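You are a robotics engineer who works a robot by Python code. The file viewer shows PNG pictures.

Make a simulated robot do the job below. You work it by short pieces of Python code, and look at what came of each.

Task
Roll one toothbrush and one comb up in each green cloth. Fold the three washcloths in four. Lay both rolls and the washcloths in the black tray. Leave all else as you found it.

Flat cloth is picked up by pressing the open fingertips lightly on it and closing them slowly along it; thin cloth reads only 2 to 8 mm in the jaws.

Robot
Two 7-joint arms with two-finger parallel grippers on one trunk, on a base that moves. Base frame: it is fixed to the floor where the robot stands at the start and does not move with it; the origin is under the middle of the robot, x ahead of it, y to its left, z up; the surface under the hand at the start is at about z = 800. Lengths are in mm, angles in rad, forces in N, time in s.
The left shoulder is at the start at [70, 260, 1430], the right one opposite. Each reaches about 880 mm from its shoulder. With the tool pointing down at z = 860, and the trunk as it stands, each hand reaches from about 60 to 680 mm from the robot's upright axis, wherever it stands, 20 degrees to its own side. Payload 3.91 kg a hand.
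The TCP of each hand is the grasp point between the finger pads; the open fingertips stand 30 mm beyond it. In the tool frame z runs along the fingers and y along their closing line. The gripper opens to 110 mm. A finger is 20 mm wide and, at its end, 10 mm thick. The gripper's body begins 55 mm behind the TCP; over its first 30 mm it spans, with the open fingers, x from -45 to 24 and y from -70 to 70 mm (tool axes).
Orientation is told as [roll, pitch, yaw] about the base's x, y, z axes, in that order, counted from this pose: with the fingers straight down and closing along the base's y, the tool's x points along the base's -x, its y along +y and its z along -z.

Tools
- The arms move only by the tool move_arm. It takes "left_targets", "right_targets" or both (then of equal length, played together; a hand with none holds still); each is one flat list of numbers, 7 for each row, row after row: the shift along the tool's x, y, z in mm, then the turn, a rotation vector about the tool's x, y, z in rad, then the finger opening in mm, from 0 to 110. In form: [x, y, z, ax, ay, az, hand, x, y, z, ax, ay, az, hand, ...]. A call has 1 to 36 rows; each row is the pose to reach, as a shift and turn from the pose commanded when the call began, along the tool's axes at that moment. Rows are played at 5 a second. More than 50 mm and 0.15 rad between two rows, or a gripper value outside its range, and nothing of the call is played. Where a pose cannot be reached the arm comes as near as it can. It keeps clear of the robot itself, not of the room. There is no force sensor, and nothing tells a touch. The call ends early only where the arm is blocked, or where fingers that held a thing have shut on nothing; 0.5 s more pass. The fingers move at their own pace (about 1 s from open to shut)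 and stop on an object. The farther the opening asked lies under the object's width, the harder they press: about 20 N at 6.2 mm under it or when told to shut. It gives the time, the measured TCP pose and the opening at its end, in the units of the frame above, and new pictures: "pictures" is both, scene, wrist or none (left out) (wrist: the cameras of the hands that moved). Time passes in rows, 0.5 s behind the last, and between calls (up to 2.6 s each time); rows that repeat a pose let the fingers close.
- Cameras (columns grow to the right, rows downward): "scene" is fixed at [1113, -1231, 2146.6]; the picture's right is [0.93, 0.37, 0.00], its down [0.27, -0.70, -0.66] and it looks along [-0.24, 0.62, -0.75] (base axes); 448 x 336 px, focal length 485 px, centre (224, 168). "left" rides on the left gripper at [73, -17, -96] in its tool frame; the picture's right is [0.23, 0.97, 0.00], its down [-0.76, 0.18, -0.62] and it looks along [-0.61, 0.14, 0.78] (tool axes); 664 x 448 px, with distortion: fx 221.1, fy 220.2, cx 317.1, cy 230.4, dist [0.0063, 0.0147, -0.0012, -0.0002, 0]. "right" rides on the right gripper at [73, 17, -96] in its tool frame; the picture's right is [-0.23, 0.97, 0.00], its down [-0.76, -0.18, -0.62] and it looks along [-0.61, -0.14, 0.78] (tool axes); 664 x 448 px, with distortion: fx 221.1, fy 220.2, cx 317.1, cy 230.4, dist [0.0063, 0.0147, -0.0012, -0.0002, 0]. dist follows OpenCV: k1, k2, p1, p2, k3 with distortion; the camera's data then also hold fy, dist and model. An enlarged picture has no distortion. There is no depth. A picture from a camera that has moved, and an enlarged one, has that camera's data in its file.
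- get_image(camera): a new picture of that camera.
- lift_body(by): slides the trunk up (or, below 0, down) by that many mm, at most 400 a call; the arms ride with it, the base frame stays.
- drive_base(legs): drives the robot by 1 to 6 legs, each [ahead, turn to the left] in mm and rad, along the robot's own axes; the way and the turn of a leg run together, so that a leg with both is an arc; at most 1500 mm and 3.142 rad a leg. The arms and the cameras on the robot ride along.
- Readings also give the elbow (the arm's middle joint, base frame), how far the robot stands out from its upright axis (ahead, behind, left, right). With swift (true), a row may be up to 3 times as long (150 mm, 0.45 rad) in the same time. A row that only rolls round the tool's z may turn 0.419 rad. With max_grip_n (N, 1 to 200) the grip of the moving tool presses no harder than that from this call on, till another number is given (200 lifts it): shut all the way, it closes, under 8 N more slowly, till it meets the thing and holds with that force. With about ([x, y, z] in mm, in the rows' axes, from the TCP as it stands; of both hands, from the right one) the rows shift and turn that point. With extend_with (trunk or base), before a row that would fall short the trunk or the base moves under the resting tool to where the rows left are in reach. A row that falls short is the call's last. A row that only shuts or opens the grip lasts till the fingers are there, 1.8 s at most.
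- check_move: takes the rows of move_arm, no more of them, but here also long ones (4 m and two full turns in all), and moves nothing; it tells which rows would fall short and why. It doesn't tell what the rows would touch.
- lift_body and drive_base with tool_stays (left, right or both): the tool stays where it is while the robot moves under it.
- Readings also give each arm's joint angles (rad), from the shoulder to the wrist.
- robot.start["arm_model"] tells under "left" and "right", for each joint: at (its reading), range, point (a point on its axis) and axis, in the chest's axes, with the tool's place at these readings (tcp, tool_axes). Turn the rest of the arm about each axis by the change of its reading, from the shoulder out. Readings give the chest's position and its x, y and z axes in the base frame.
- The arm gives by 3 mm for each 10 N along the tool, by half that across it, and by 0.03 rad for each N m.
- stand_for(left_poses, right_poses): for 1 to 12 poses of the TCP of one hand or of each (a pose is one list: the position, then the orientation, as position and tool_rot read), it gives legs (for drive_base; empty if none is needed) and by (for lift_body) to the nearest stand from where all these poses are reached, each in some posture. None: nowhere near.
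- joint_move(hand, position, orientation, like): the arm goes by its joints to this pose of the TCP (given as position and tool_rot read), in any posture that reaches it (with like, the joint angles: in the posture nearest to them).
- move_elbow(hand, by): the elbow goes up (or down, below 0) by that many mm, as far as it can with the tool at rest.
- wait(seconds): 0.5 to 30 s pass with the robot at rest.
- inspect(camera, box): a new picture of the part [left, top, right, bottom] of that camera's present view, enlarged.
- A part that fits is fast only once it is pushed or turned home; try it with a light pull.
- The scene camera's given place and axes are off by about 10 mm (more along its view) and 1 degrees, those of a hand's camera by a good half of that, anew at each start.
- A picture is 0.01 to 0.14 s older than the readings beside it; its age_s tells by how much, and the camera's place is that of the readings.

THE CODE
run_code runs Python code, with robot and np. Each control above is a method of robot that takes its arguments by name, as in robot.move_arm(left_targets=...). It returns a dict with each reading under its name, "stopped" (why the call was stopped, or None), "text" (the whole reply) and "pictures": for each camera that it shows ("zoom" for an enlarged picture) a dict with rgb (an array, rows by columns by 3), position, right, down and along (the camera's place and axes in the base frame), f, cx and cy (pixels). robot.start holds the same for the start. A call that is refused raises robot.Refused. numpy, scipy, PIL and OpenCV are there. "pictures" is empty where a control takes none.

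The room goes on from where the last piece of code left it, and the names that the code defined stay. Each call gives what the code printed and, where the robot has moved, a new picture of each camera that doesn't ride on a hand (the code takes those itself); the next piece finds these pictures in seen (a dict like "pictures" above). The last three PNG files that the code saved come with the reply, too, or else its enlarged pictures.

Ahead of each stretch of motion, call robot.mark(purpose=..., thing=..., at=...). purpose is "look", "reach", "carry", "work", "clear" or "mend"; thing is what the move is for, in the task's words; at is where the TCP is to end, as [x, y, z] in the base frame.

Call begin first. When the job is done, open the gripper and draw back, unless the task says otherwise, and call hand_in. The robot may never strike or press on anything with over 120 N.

Request:
begin()

```text
The code runs in /workdir/runs/start0.
time: 0.0
left_position: [543.0, 325.6, 1041.9]
left_tool_rot: [0.002, 0.0, 0.0]
left_gripper_width: 110.0
left_joint angles: [1.463, 0.677, -1.838, 1.515, -1.234, -0.066, 2.409]
left_elbow: [381.0, 474.0, 1388.0]
right_position: [559.7, -228.5, 945.6]
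right_tool_rot: [0.0, 0.0, 0.0]
right_gripper_width: 110.0
right_joint angles: [0.417, -0.019, -0.086, 1.379, 0.073, -1.796, 0.014]
right_elbow: [252.0, -250.0, 1097.0]
trunk travel left (down, up): [-940.0, 0.0]
robot x, y, heading: [0.1, 2.8, 0.001]
stands out: [600.0, 280.0, 550.0, 320.0]
chest position: [0.3, 0.2, 1429.9]
chest axes: [[1.0, 0.0, -0.0002], [0.0, 1.0, -0.0001], [0.0002, 0.0001, 1.0]]
at 0 s; pictures: scene
```

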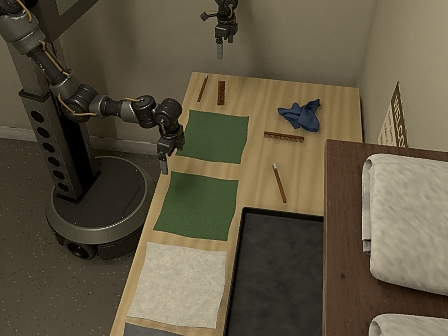

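```python
from PIL import Image
import json
print(robot.start.keys())
print(robot.start['text'])
print(robot.start['arm_model'])
def save(p,name,scale=1):
    im=Image.fromarray(p['rgb'])
    if scale!=1: im=im.resize((int(im.width*scale),int(im.height*scale)),Image.LANCZOS)
    im.save(name)
S=robot.get_image(camera='scene')['pictures']['scene']
L=robot.get_image(camera='left')['pictures']['left']
R=robot.get_image(camera='right')['pictures']['right']
save(S,'s.png',3);save(L,'l.png',2);save(R,'r.png',2)
for p in (S,L,R): print({k:v for k,v in p.items() if k!='rgb'})
```

```text
dict_keys(['stopped', 'text', 'time', 'left_position', 'left_tool_rot', 'left_gripper_width', 'left_joint angles', 'left_elbow', 'right_position', 'right_tool_rot', 'right_gripper_width', 'right_joint angles', 'right_elbow', 'trunk travel left (down, up)', 'robot x, y, heading', 'stands out', 'chest position', 'chest axes', 'pictures', 'arm_model'])
time: 0.0
left_position: [543.0, 325.6, 1041.9]
left_tool_rot: [0.002, 0.0, 0.0]
left_gripper_width: 110.0
left_joint angles: [1.463, 0.677, -1.838, 1.515, -1.234, -0.066, 2.409]
left_elbow: [381.0, 474.0, 1388.0]
right_position: [559.7, -228.5, 945.6]
right_tool_rot: [0.0, 0.0, 0.0]
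right_gripper_width: 110.0
right_joint angles: [0.417, -0.019, -0.086, 1.379, 0.073, -1.796, 0.014]
right_elbow: [252.0, -250.0, 1097.0]
trunk travel left (down, up): [-940.0, 0.0]
robot x, y, heading: [0.1, 2.8, 0.001]
stands out: [600.0, 280.0, 550.0, 320.0]
chest position: [0.3, 0.2, 1429.9]
chest axes: [[1.0, 0.0, -0.0002], [0.0, 1.0, -0.0001], [0.0002, 0.0001, 1.0]]
{'left': {'at': [1.46328, 0.67701, -1.83713, 1.5146, -1.23447, -0.06597, 2.40873], 'range': [[-1.15192, 2.96706], [-0.40143, 2.56563], [-2.56563, 2.56563], [0.03491, 2.51327], [-1.46608, 1.46608], [-2.00713, 2.00713], [-3.00197, 3.00197]], 'point': [[69.7, 187.6, 0.1], [69.7, 260.0, 0.1], [157.7, 331.1, -9.4], [380.8, 473.7, -41.6], [546.5, 328.3, -120.3], [542.7, 325.0, -197.7], [542.7, 325.1, -252.7]], 'axis': [[0.0, -1.0, -0.0001], [0.1071, -0.0001, 0.9942], [-0.775, -0.6264, 0.0834], [-0.2673, 0.2053, -0.9415], [-0.7417, -0.6676, 0.065], [-0.6689, 0.7433, 0.0014], [0.0002, -0.0017, 1.0]], 'slides': [False, False, False, False, False, False, False], 'tcp': [542.7, 325.4, -387.7], 'tool_axes': [[-1.0, 0.0001, 0.0002], [0.0001, 1.0, 0.0017], [-0.0002, 0.0017, -1.0]]}, 'right': {'at': [0.41766, -0.01972, -0.08535, 1.37829, 0.07383, -1.79647, 0.01361], 'range': [[-1.15192, 2.96706], [-0.40143, 2.56563], [-2.56563, 2.56563], [0.03491, 2.51327], [-1.46608, 1.46608], [-2.00713, 2.00713], [-3.00197, 3.00197]], 'point': [[69.7, -187.9, 0.1], [69.7, -260.3, 0.1], [115.8, -258.1, -103.7], [251.4, -250.2, -333.1], [483.7, -229.8, -311.5], [559.2, -228.7, -294.1], [559.3, -228.7, -349.1]], 'axis': [[0.0, -1.0, -0.0001], [-0.914, 0.0, -0.4057], [0.4056, 0.0198, -0.9138], [0.0859, -0.9962, 0.0165], [0.2241, 0.0032, -0.9746], [0.0141, -0.9999, 0.0], [0.0003, 0.0, -1.0]], 'slides': [False, False, False, False, False,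 False, False], 'tcp': [559.3, -228.7, -484.1], 'tool_axes': [[-1.0, -0.0005, -0.0003], [-0.0005, 1.0, 0.0], [0.0003, 0.0, -1.0]]}}
{'position': array([ 1113. , -1231. ,  2146.6]), 'right': array([0.9303, 0.3667, 0.    ]), 'down': array([ 0.2746, -0.6967, -0.6627]), 'along': array([-0.243 ,  0.6165, -0.7489]), 'f': 484.7, 'cx': 224.0, 'cy': 168.0, 'age_s': 0.092}
{'position': array([ 470.7,  310. , 1138. ]), 'right': array([-0.2265,  0.9741,  0.0013]), 'down': array([0.762 , 0.1764, 0.6231]), 'along': array([ 0.6067,  0.142 , -0.7821]), 'f': 221.1, 'cx': 317.1, 'cy': 230.4, 'fy': 220.2, 'dist': array([ 0.0063,  0.0147, -0.0012, -0.0002,  0.    ]), 'model': 'radial', 'age_s': 0.082}
{'position': array([ 486.7, -211.5, 1041.6]), 'right': array([ 2.272e-01,  9.739e-01, -5.000e-04]), 'down': array([ 0.7614, -0.1774,  0.6235]), 'along': array([ 0.607 , -0.1421, -0.7819]), 'f': 221.1, 'cx': 317.1, 'cy': 230.4, 'fy': 220.2, 'dist': array([ 0.0063,  0.0147, -0.0012, -0.0002,  0.    ]), 'model': 'radial', 'age_s': 0.092}
at 0 s; pictures: s.png, l.png, r.png
```

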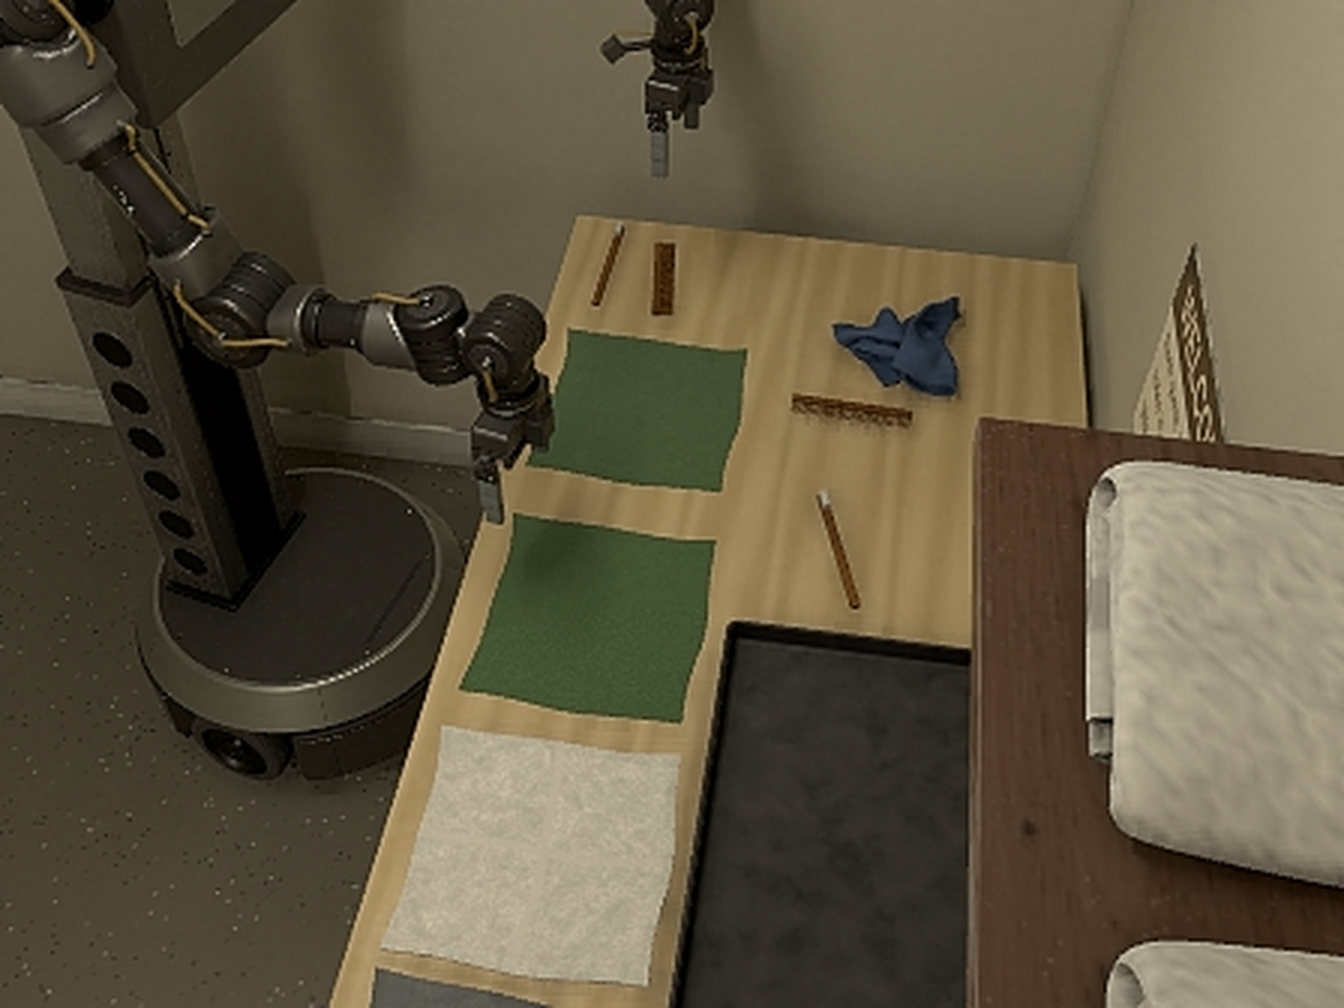

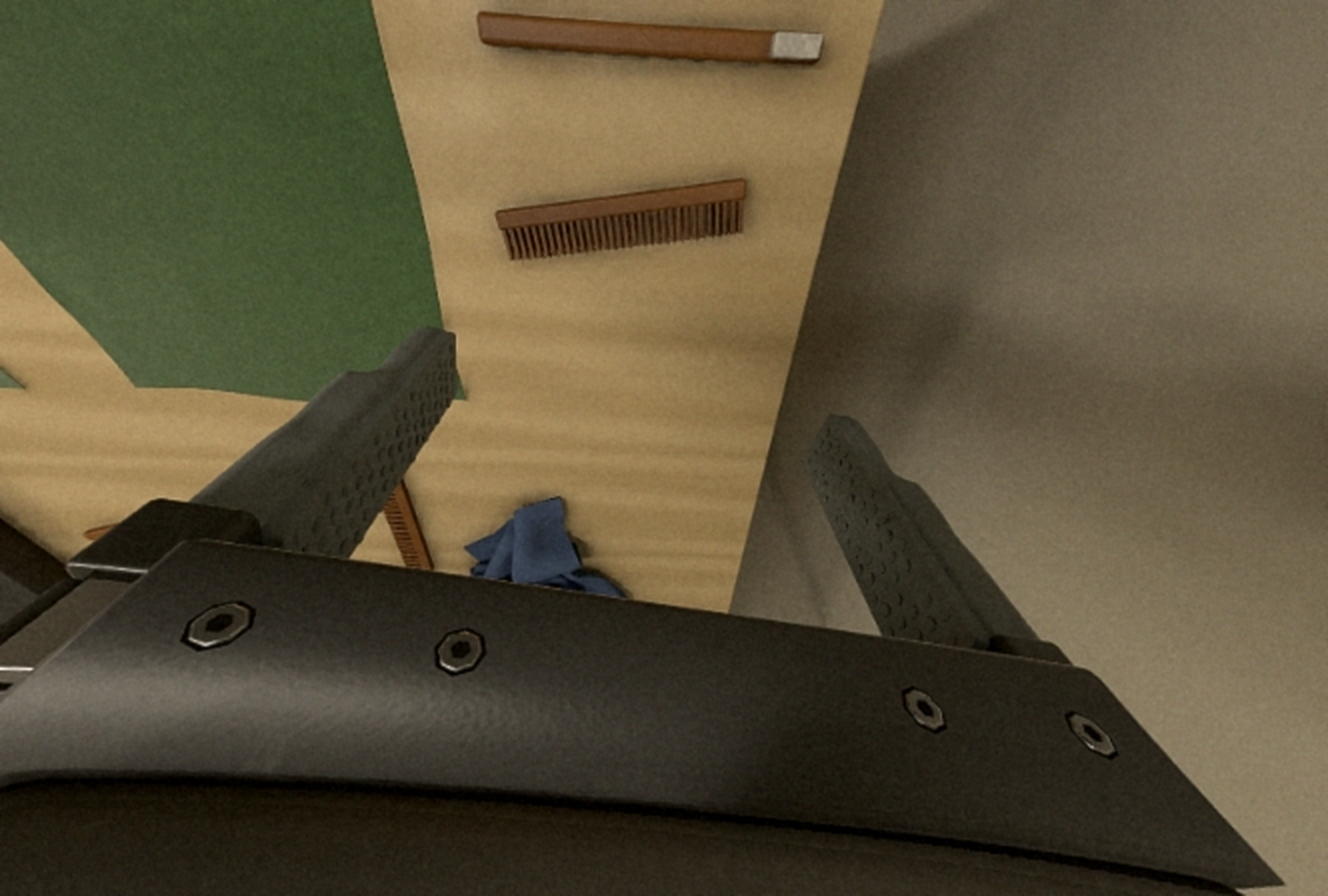

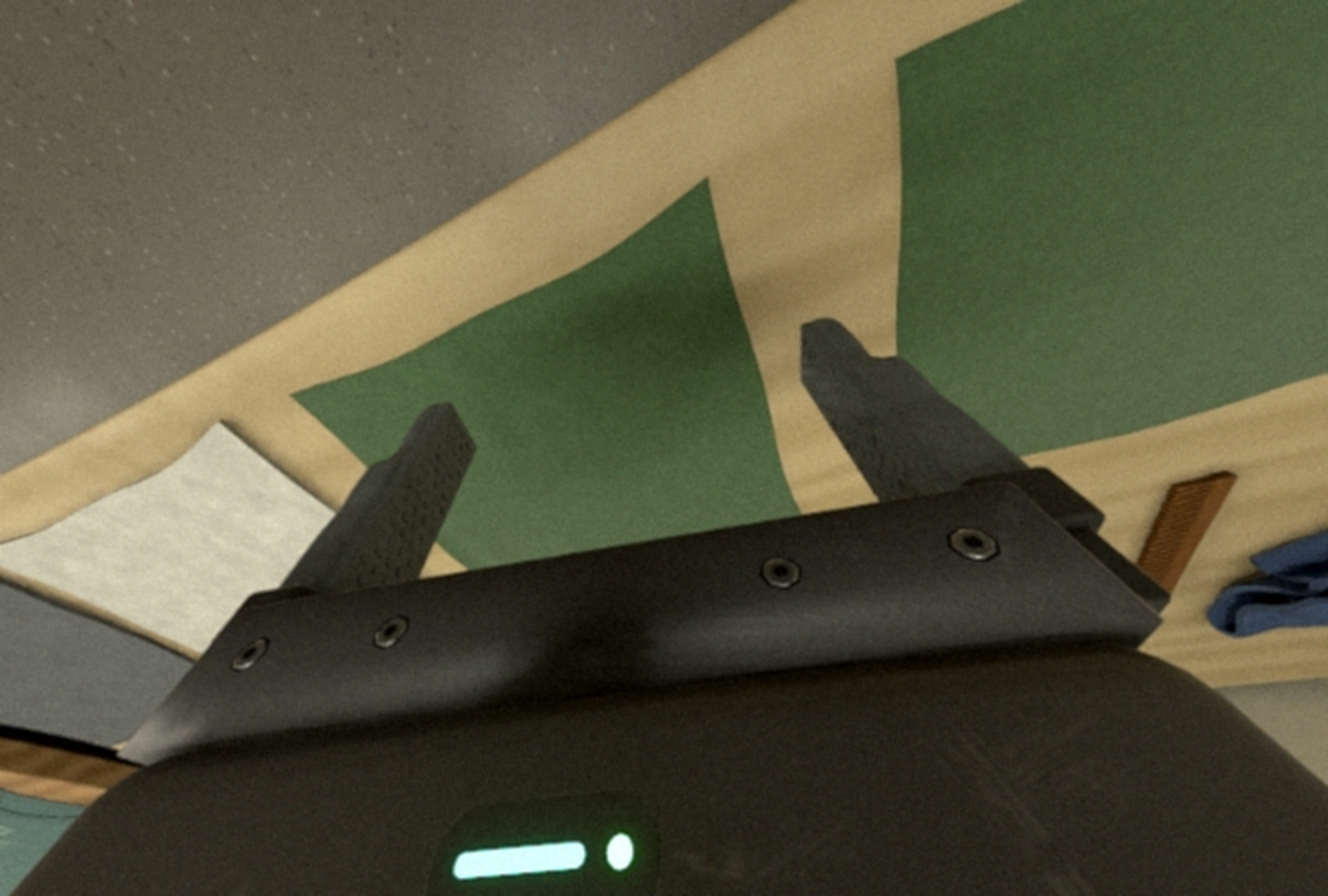

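```python
import cv2
from PIL import ImageDraw
def project(p,P):
    P=np.asarray(P,float); d=P-p['position']
    z=d@p['along']; x=(d@p['right'])/z; y=(d@p['down'])/z
    if 'dist' in p and p.get('dist') is not None:
        k1,k2,p1,p2,k3=p['dist']; r2=x*x+y*y; s=1+k1*r2+k2*r2*r2+k3*r2**3
        x,y=x*s+2*p1*x*y+p2*(r2+2*x*x), y*s+p1*(r2+2*y*y)+2*p2*x*y
    u=p['f']*x+p['cx']; v=p.get('fy',p['f'])*y+p['cy']
    u=np.where(z>1,u,-1e4); v=np.where(z>1,v,-1e4)
    return np.stack([u,v],-1)
def ray(p,u,v):
    x=(u-p['cx'])/p['f']; y=(v-p['cy'])/p.get('fy',p['f'])
    if 'dist' in p and p.get('dist') is not None:
        x,y=cv2.undistortPoints(np.array([[[x,y]]],float),np.eye(3),np.array(p['dist'],float))[0,0]
    d=p['along']+x*p['right']+y*p['down']; return d/np.linalg.norm(d)
def hit(p,u,v,z=800):
    d=ray(p,u,v); return p['position']+d*(z-p['position'][2])/d[2]
def ortho(p,x0,x1,y0,y1,z=800,s=1.0,name=None,grid=50):
    # up = +x, left = +y
    W=int((y1-y0)*s);H=int((x1-x0)*s)
    ys=y1-(np.arange(W)+.5)/s; xs=x1-(np.arange(H)+.5)/s
    X,Y=np.meshgrid(xs,ys,indexing='ij')
    uv=project(p,np.stack([X,Y,np.full_like(X,z)],-1)).astype(np.float32)
    im=cv2.remap(p['rgb'],uv[...,0],uv[...,1],cv2.INTER_CUBIC)
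    im=Image.fromarray(im); d=ImageDraw.Draw(im,'RGBA')
    if grid:
        for x in range(int(np.ceil(x0/grid)*grid),int(x1),grid):
            d.line([(0,(x1-x)*s),(W,(x1-x)*s)],fill=(255,255,255,50)); d.text((2,(x1-x)*s),str(x),fill=(255,255,0,255))
        for y in range(int(np.ceil(y0/grid)*grid),int(y1),grid):
            d.line([((y1-y)*s,0),((y1-y)*s,H)],fill=(255,255,255,50)); d.text(((y1-y)*s+2,2),str(y),fill=(255,255,0,255))
    if name: im.save(name)
    return im
ortho(S,300,1300,-1100,600,s=.9,name='a.png',grid=100)
ortho(R,300,1300,-1500,600,s=.75,name='b.png',grid=100)
ortho(L,300,1300,-600,600,s=1,name='c.png',grid=100)
```

```text
at 0 s; pictures: a.png, b.png, c.png
```

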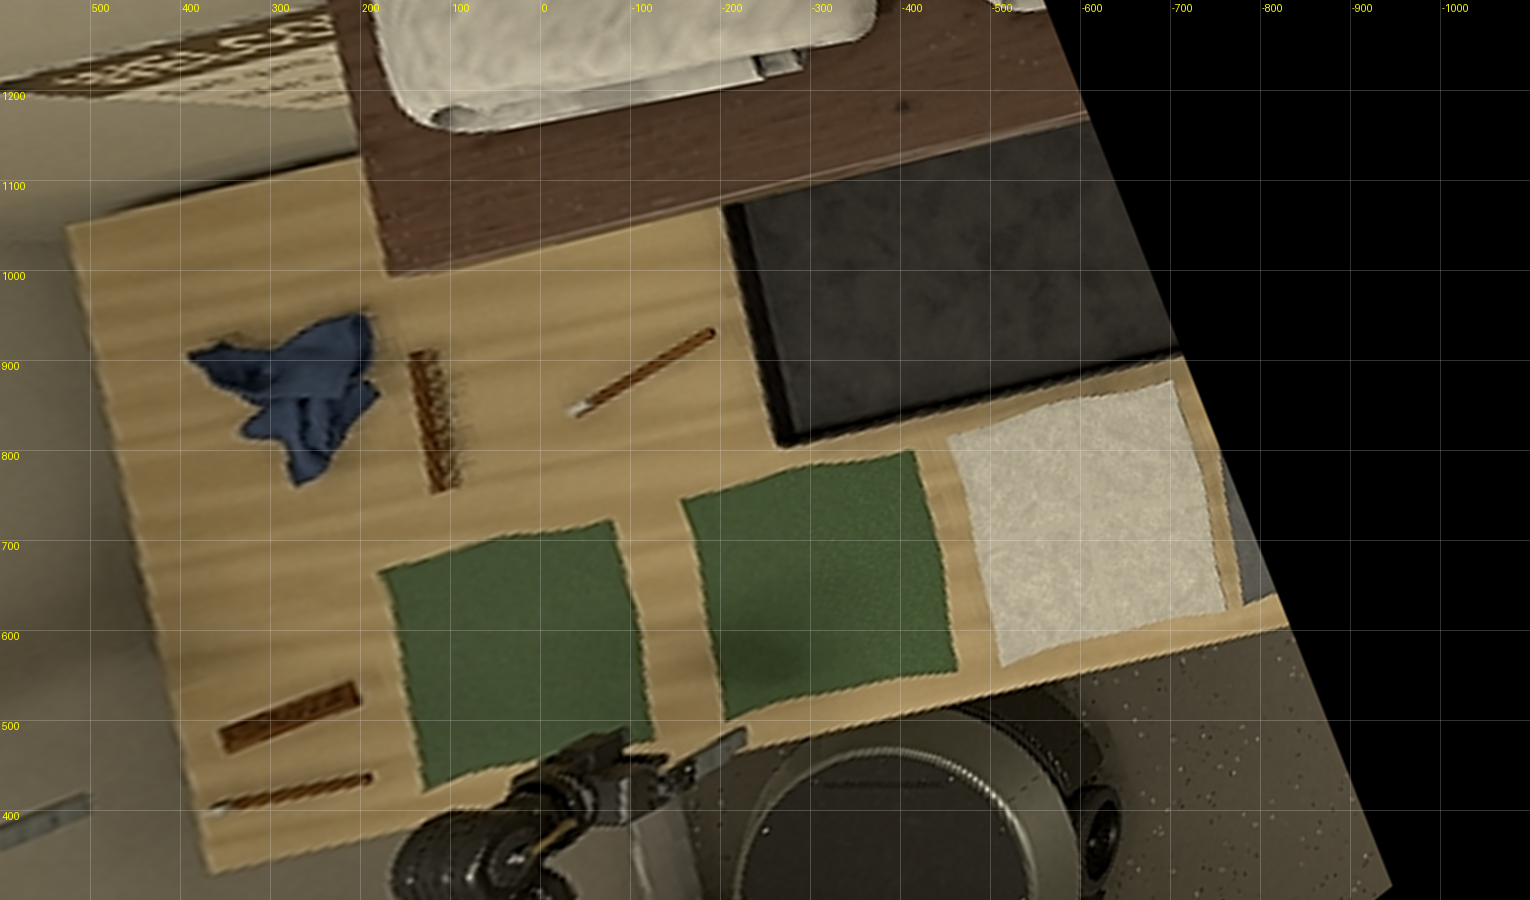

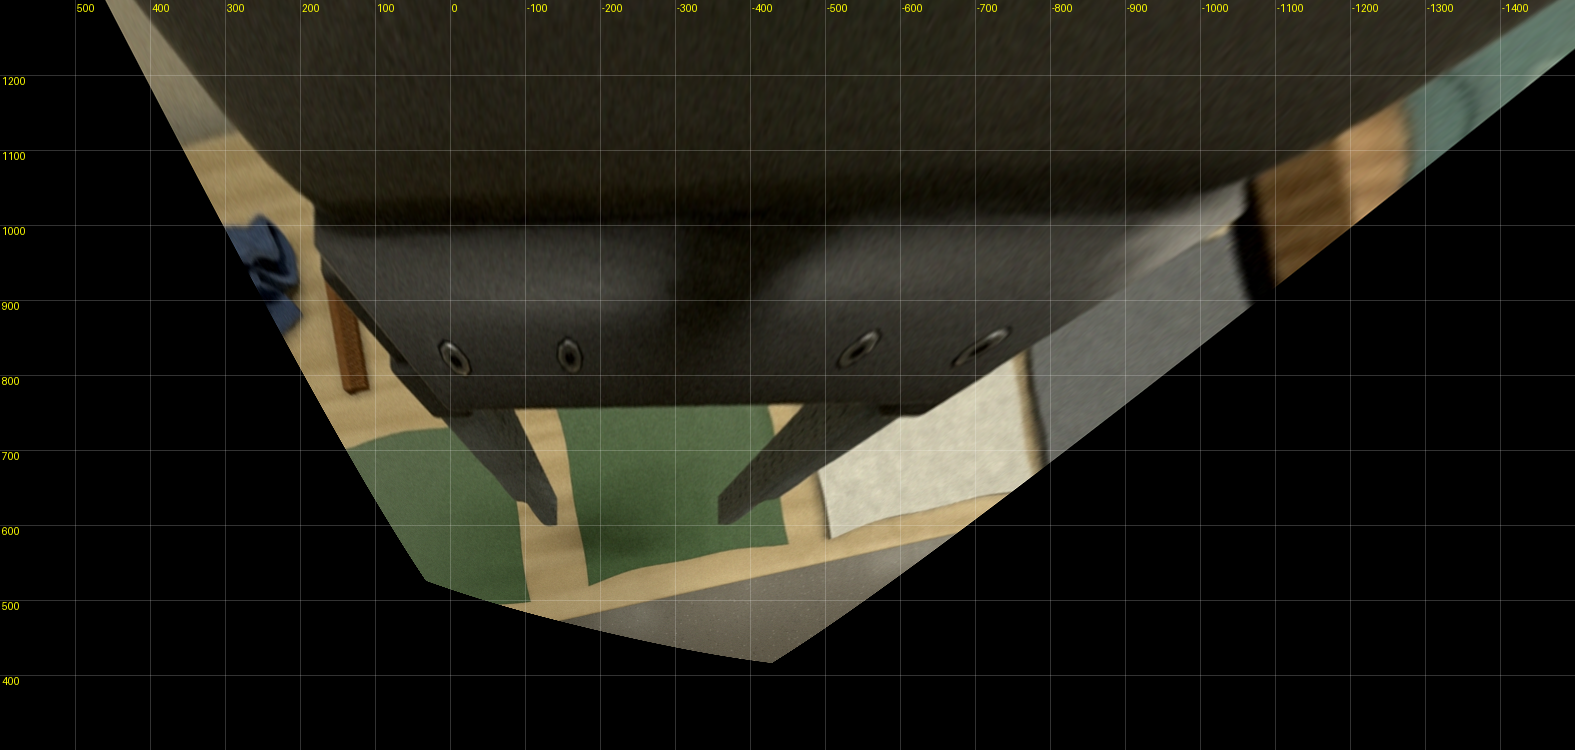

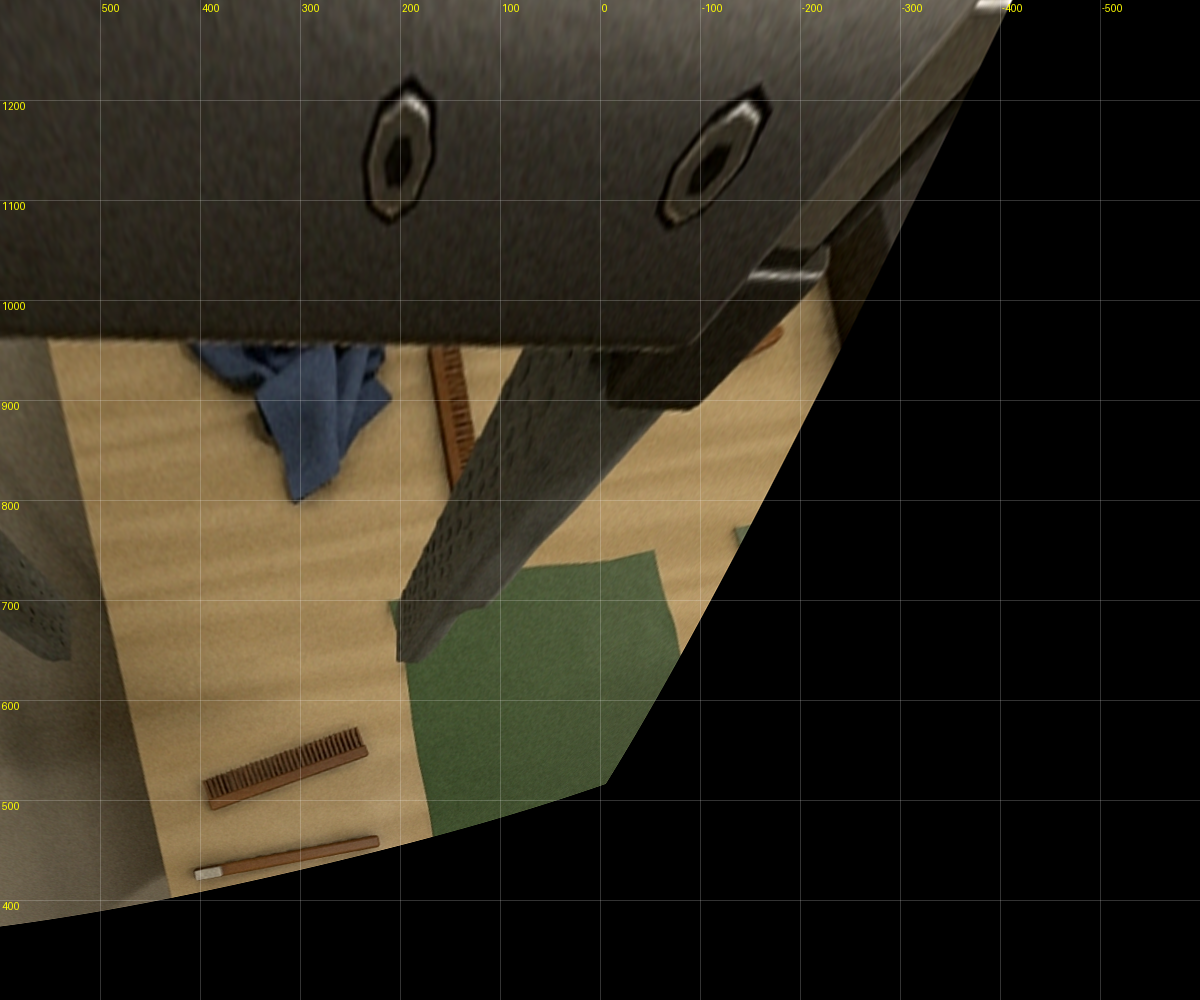

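```python
def zoom(cam,box,name=None):
    z=robot.inspect(camera=cam,box=box)['pictures']['zoom']
    if name: save(z,name)
    return z
z1=zoom('right',[0,190,200,448],'a.png'); print(z1['rgb'].shape)
z2=zoom('scene',[255,85,345,150],'b.png'); print(z2['rgb'].shape)
z3=zoom('scene',[100,220,340,336],'c.png'); print(z3['rgb'].shape)
print({k:v for k,v in z1.items() if k!='rgb'})
```

```text
(447, 664, 3)
(336, 448, 3)
(336, 448, 3)
{'position': array([ 486.7, -211.5, 1041.6]), 'right': array([ 2.272e-01,  9.739e-01, -5.000e-04]), 'down': array([ 0.7614, -0.1774,  0.6235]), 'along': array([ 0.607 , -0.1421, -0.7819]), 'f': 389.9, 'cx': 592.0, 'cy': 70.9, 'age_s': 0.092}
at 0 s; pictures: a.png, b.png, c.png
```

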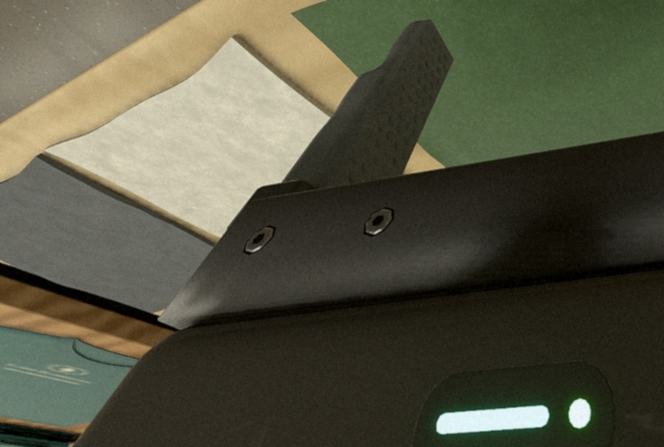

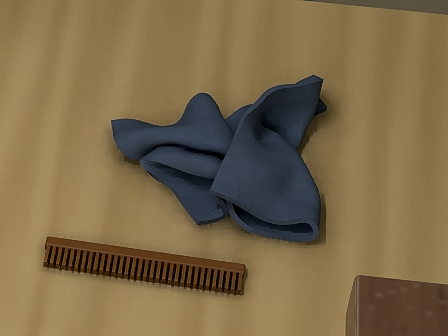

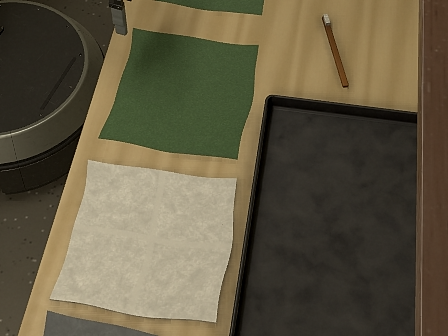

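```python
def mosaic(cam='scene',box=(100,60,380,336),k=4):
    # returns a virtual picture k times enlarged
    base=robot.get_image(camera=cam)['pictures'][cam]
    H,W=base['rgb'].shape[:2]
    tw,th=W/k,H/k
    l,t,r,b=box
    out=np.zeros((int((b-t)*k),int((r-l)*k),3),np.uint8)
    V=dict(base); V.pop('dist',None); V.pop('fy',None)
    V['f']=base['f']*k; V['cx']=(base['cx']-l)*k; V['cy']=(base['cy']-t)*k
    uu,vv=np.meshgrid(np.arange(out.shape[1]),np.arange(out.shape[0]))
    xn=(uu-V['cx'])/V['f']; yn=(vv-V['cy'])/V['f']
    for y in np.arange(t,b,th-2):
        for x in np.arange(l,r,tw-2):
            x0=min(x,W-tw);y0=min(y,H-th)
            z=robot.inspect(camera=cam,box=[int(x0),int(y0),int(x0+tw),int(y0+th)])['pictures']['zoom']
            mu=(xn*z['f']+z['cx']).astype(np.float32); mv=(yn*z['f']+z['cy']).astype(np.float32)
            h,w=z['rgb'].shape[:2]
            m=(mu>=0)&(mu<=w-1)&(mv>=0)&(mv<=h-1)
            out[m]=cv2.remap(z['rgb'],mu,mv,cv2.INTER_LINEAR)[m]
    V['rgb']=out
    return V
M0=mosaic()
save(M0,'a.png')
ortho(M0,300,1200,-900,600,s=1,name='b.png',grid=100)
```

```text
at 0 s; pictures: a.png, b.png
```

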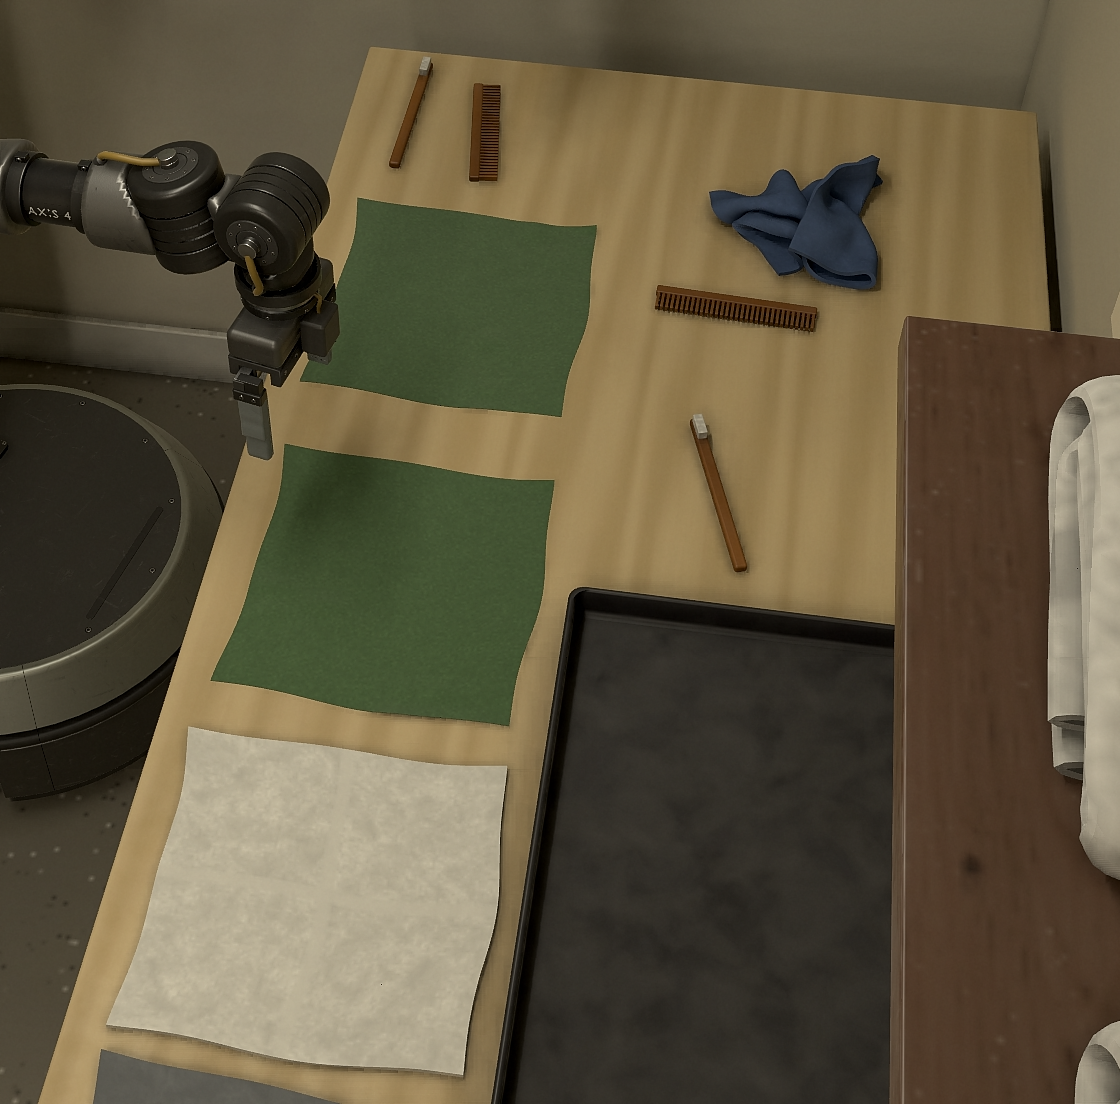

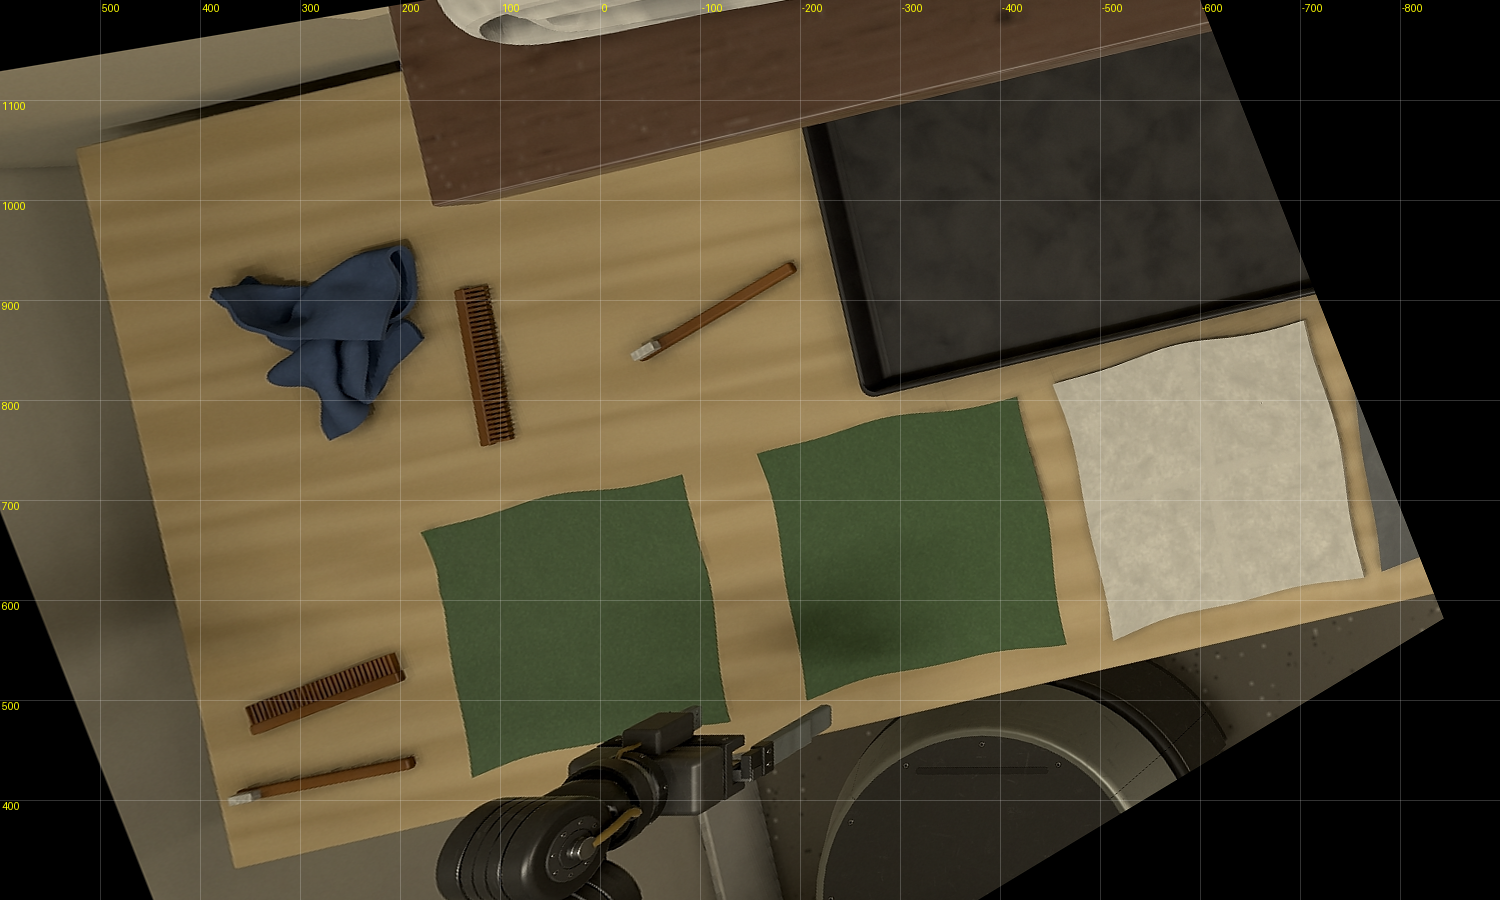

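```python
import time
TH=np.radians(12.7)
U=np.array([np.cos(TH),np.sin(TH),0]);Vv=np.array([-np.sin(TH),np.cos(TH),0]);Z=np.array([0,0,1.])
T=np.stack([U,Vv,Z],1)
def tb(p): return np.asarray(p)@T
def bs(q): return np.asarray(q,float)@T.T
for px in [(5,137),(30,140),(120,150),(155,155)]: print(tb(hit(S,*px,z=0)))
zoom('left',[220,0,430,140],'a.png')
Mall=mosaic(box=(0,0,448,336),k=3); save(Mall,'b.png')
zoom('scene',[185,68,240,110],'c.png')
```

```text
[-872.11969801  477.50597784    0.        ]
[-706.27579972  476.44016713    0.        ]
[-126.74781228  479.21988831    0.        ]
[ 95.03151016 471.29049371   0.        ]
at 0 s; pictures: a.png, b.png, c.png
```

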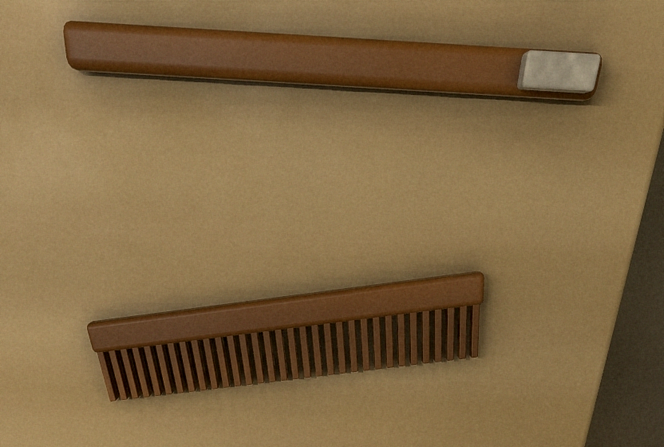

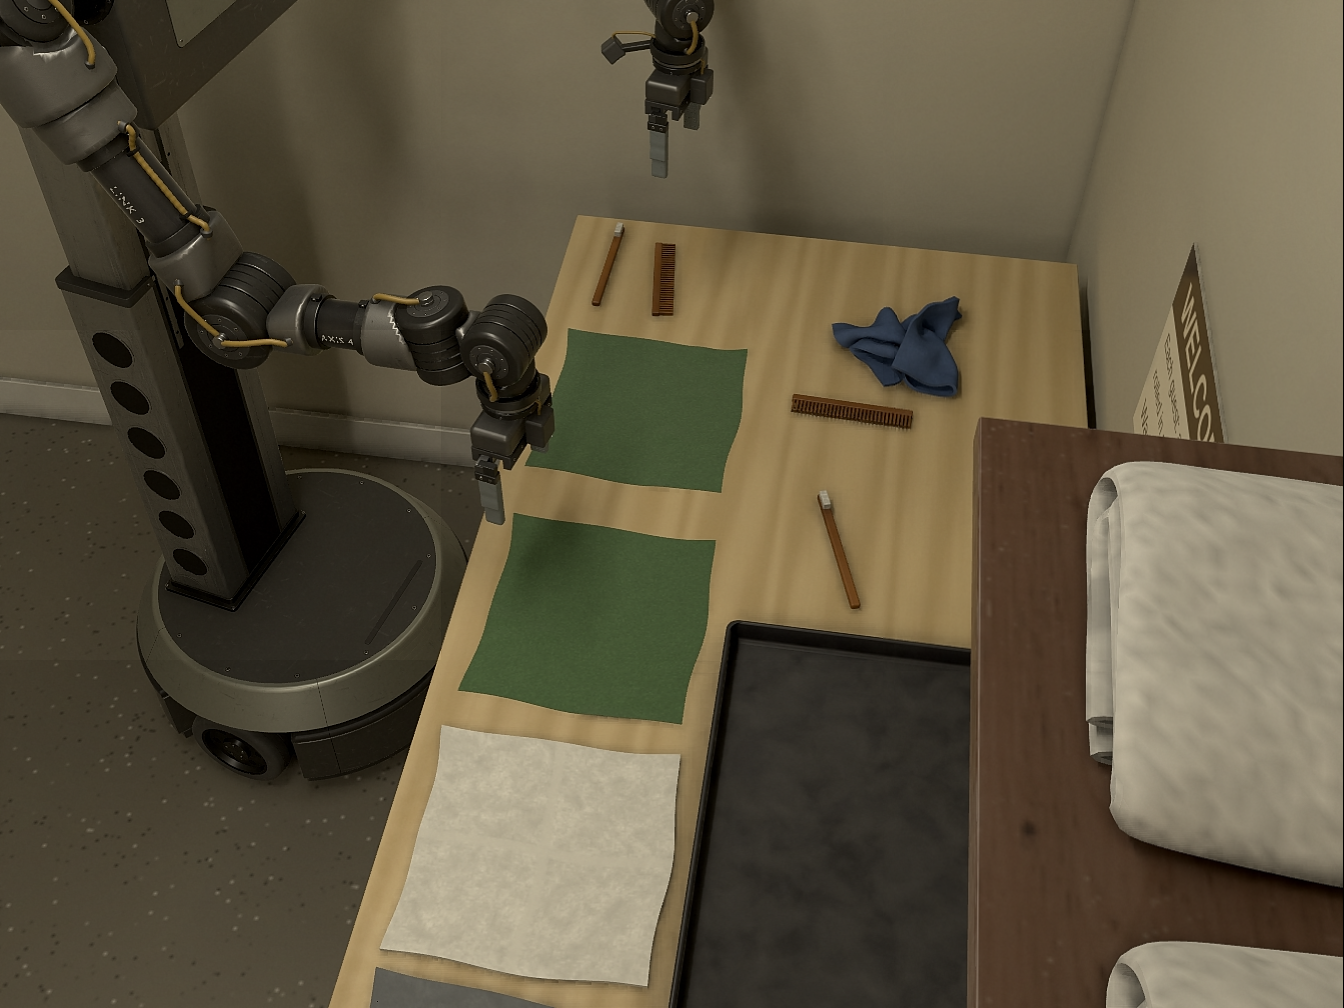

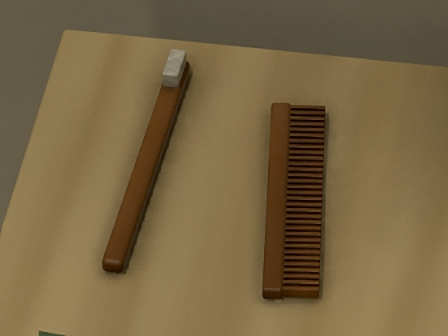

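```python
z=zoom('scene',[360,78,435,150]); save(z,'a.png',2)
zA=zoom('scene',[135,120,210,176]); save(zA,'b.png',3)
zB=zoom('scene',[185,8,260,64]); save(zB,'c.png',3)
for q in (zA,zB): print({k:v for k,v in q.items() if k!='rgb'})
```

```text
{'position': array([ 1113. , -1231. ,  2146.6]), 'right': array([0.9303, 0.3667, 0.    ]), 'down': array([ 0.2746, -0.6967, -0.6627]), 'along': array([-0.243 ,  0.6165, -0.7489]), 'f': 2895.2, 'cx': 531.6, 'cy': 287.5, 'age_s': 0.092}
{'position': array([ 1113. , -1231. ,  2146.6]), 'right': array([0.9303, 0.3667, 0.    ]), 'down': array([ 0.2746, -0.6967, -0.6627]), 'along': array([-0.243 ,  0.6165, -0.7489]), 'f': 2895.2, 'cx': 233.0, 'cy': 956.5, 'age_s': 0.092}
at 0 s; pictures: a.png, b.png, c.png
```

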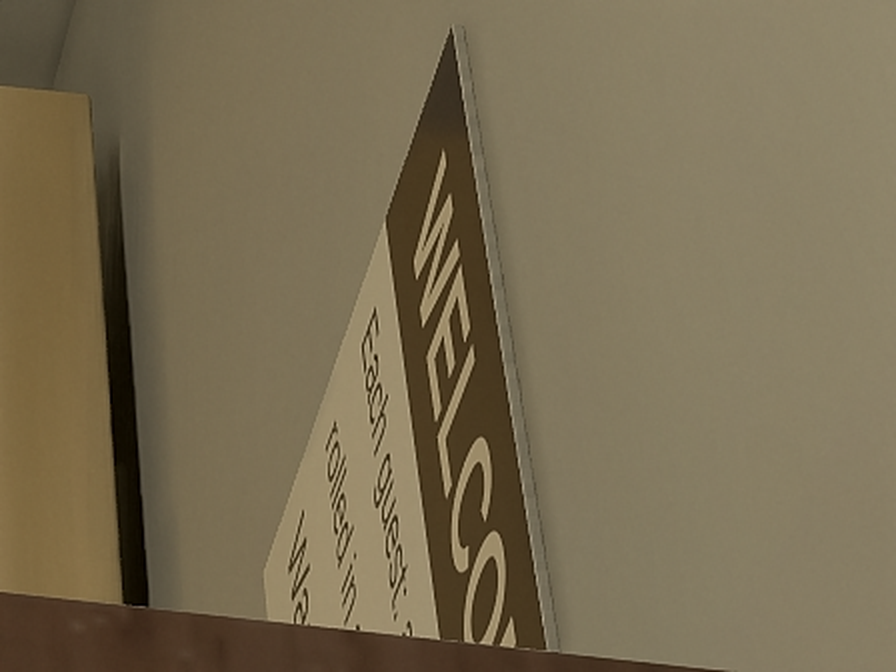

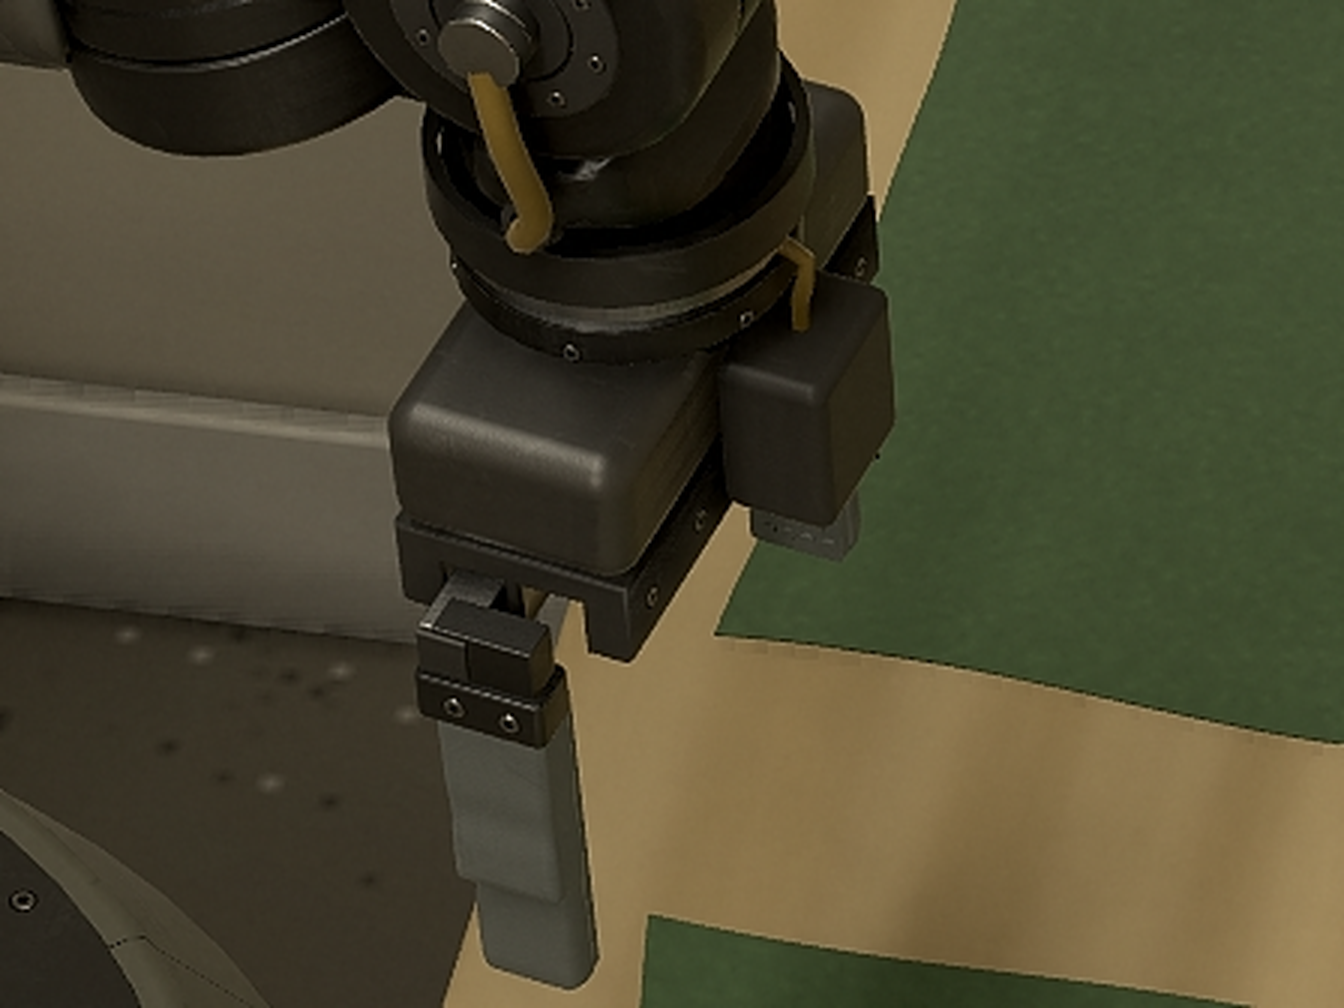

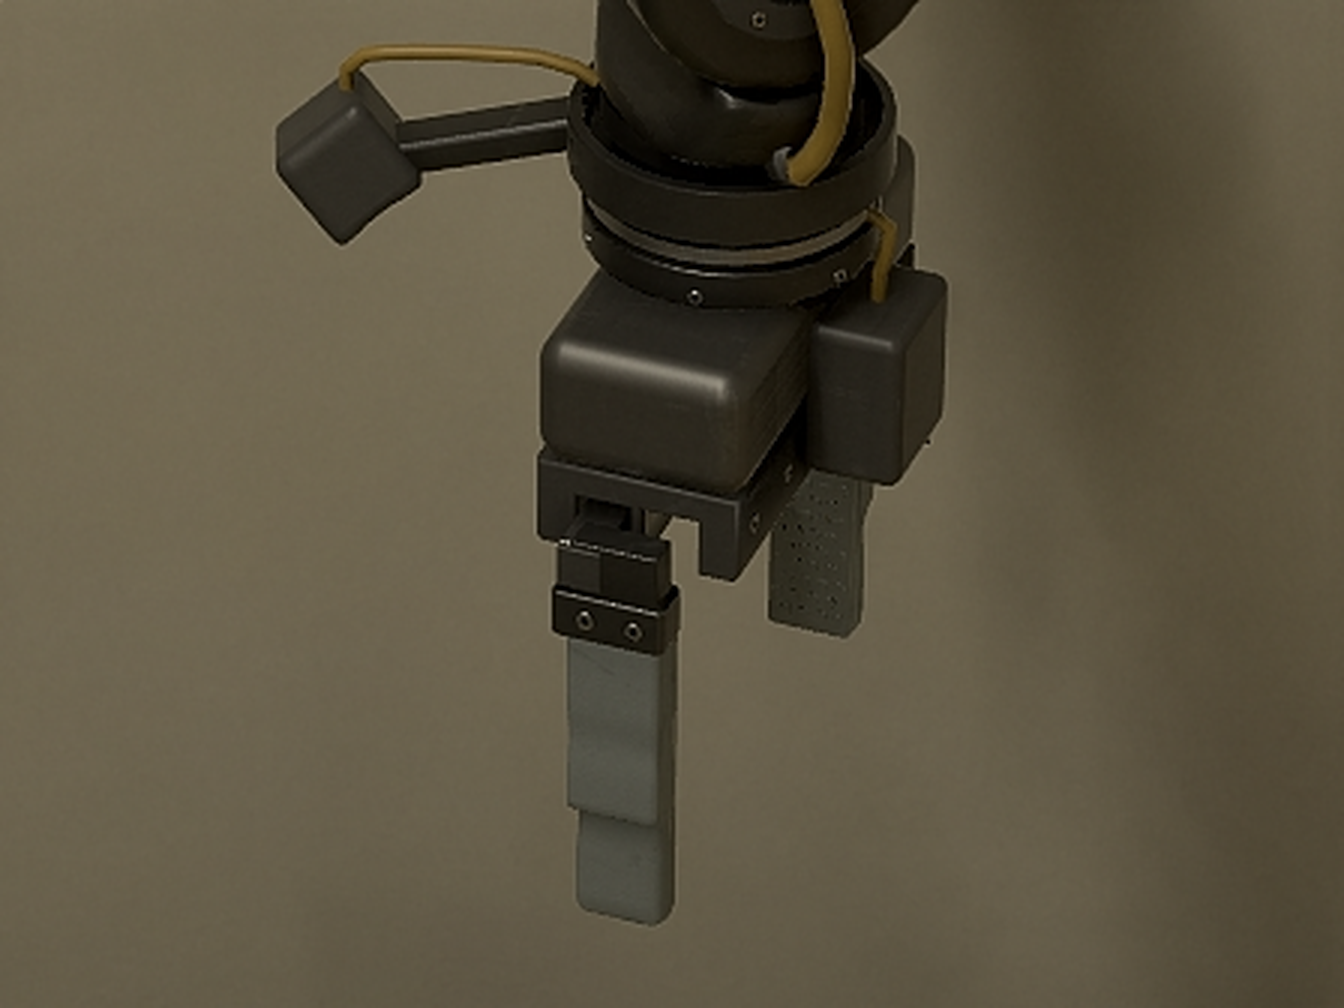

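```python
from scipy.spatial.transform import Rotation as Rot
R0=np.diag([-1.,1,-1])
def rpy2R(r): return Rot.from_euler('xyz',r).as_matrix()@R0
def R2rpy(Rm): return Rot.from_matrix(Rm@R0.T).as_euler('xyz')
st=robot.start
def pose(s,h): return np.array(s[h+'_position'],float),rpy2R(s[h+'_tool_rot'])
def fingers(P,Rm,w):
    out=[]
    for sg in (1,-1):
        c=np.array([[x,sg*(w/2+y),z] for z in (30,10) for x,y in ((10,0),(-10,0),(-10,10),(10,10))])
        out.append(P+c@Rm.T)
    return out
def draw_f(p,P,Rm,w,scale=2):
    im=Image.fromarray(p['rgb']).resize((p['rgb'].shape[1]*scale,p['rgb'].shape[0]*scale),Image.LANCZOS); d=ImageDraw.Draw(im)
    for f in fingers(P,Rm,w):
        uv=project(p,f)*scale
        for a,b in [(0,1),(1,2),(2,3),(3,0),(0,4),(1,5),(2,6),(3,7)]: d.line([tuple(uv[a]),tuple(uv[b])],fill=(255,0,0))
    return im
zL=zoom('left',[180,120,460,310]); zR=zoom('right',[190,120,470,310])
draw_f(zL,*pose(st,'left'),110).save('a.png'); draw_f(zR,*pose(st,'right'),110).save('b.png')
for q,h in ((zL,'left'),(zR,'right')):
    for f in fingers(*pose(st,h),110): print(h,np.round(project(q,f)*2).tolist())
```

```text
left [[1038.0, 386.0], [978.0, 496.0], [1039.0, 508.0], [1102.0, 400.0], [1084.0, 470.0], [1014.0, 585.0], [1081.0, 597.0], [1156.0, 484.0]]
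left [[233.0, 216.0], [235.0, 352.0], [160.0, 337.0], [150.0, 198.0], [176.0, 287.0], [184.0, 433.0], [99.0, 418.0], [81.0, 268.0]]
right [[1011.0, 223.0], [1009.0, 358.0], [1084.0, 344.0], [1093.0, 205.0], [1065.0, 295.0], [1059.0, 440.0], [1144.0, 424.0], [1160.0, 276.0]]
right [[210.0, 392.0], [270.0, 501.0], [210.0, 513.0], [146.0, 406.0], [163.0, 476.0], [233.0, 590.0], [167.0, 602.0], [92.0, 490.0]]
at 0 s; pictures: a.png, b.png
```

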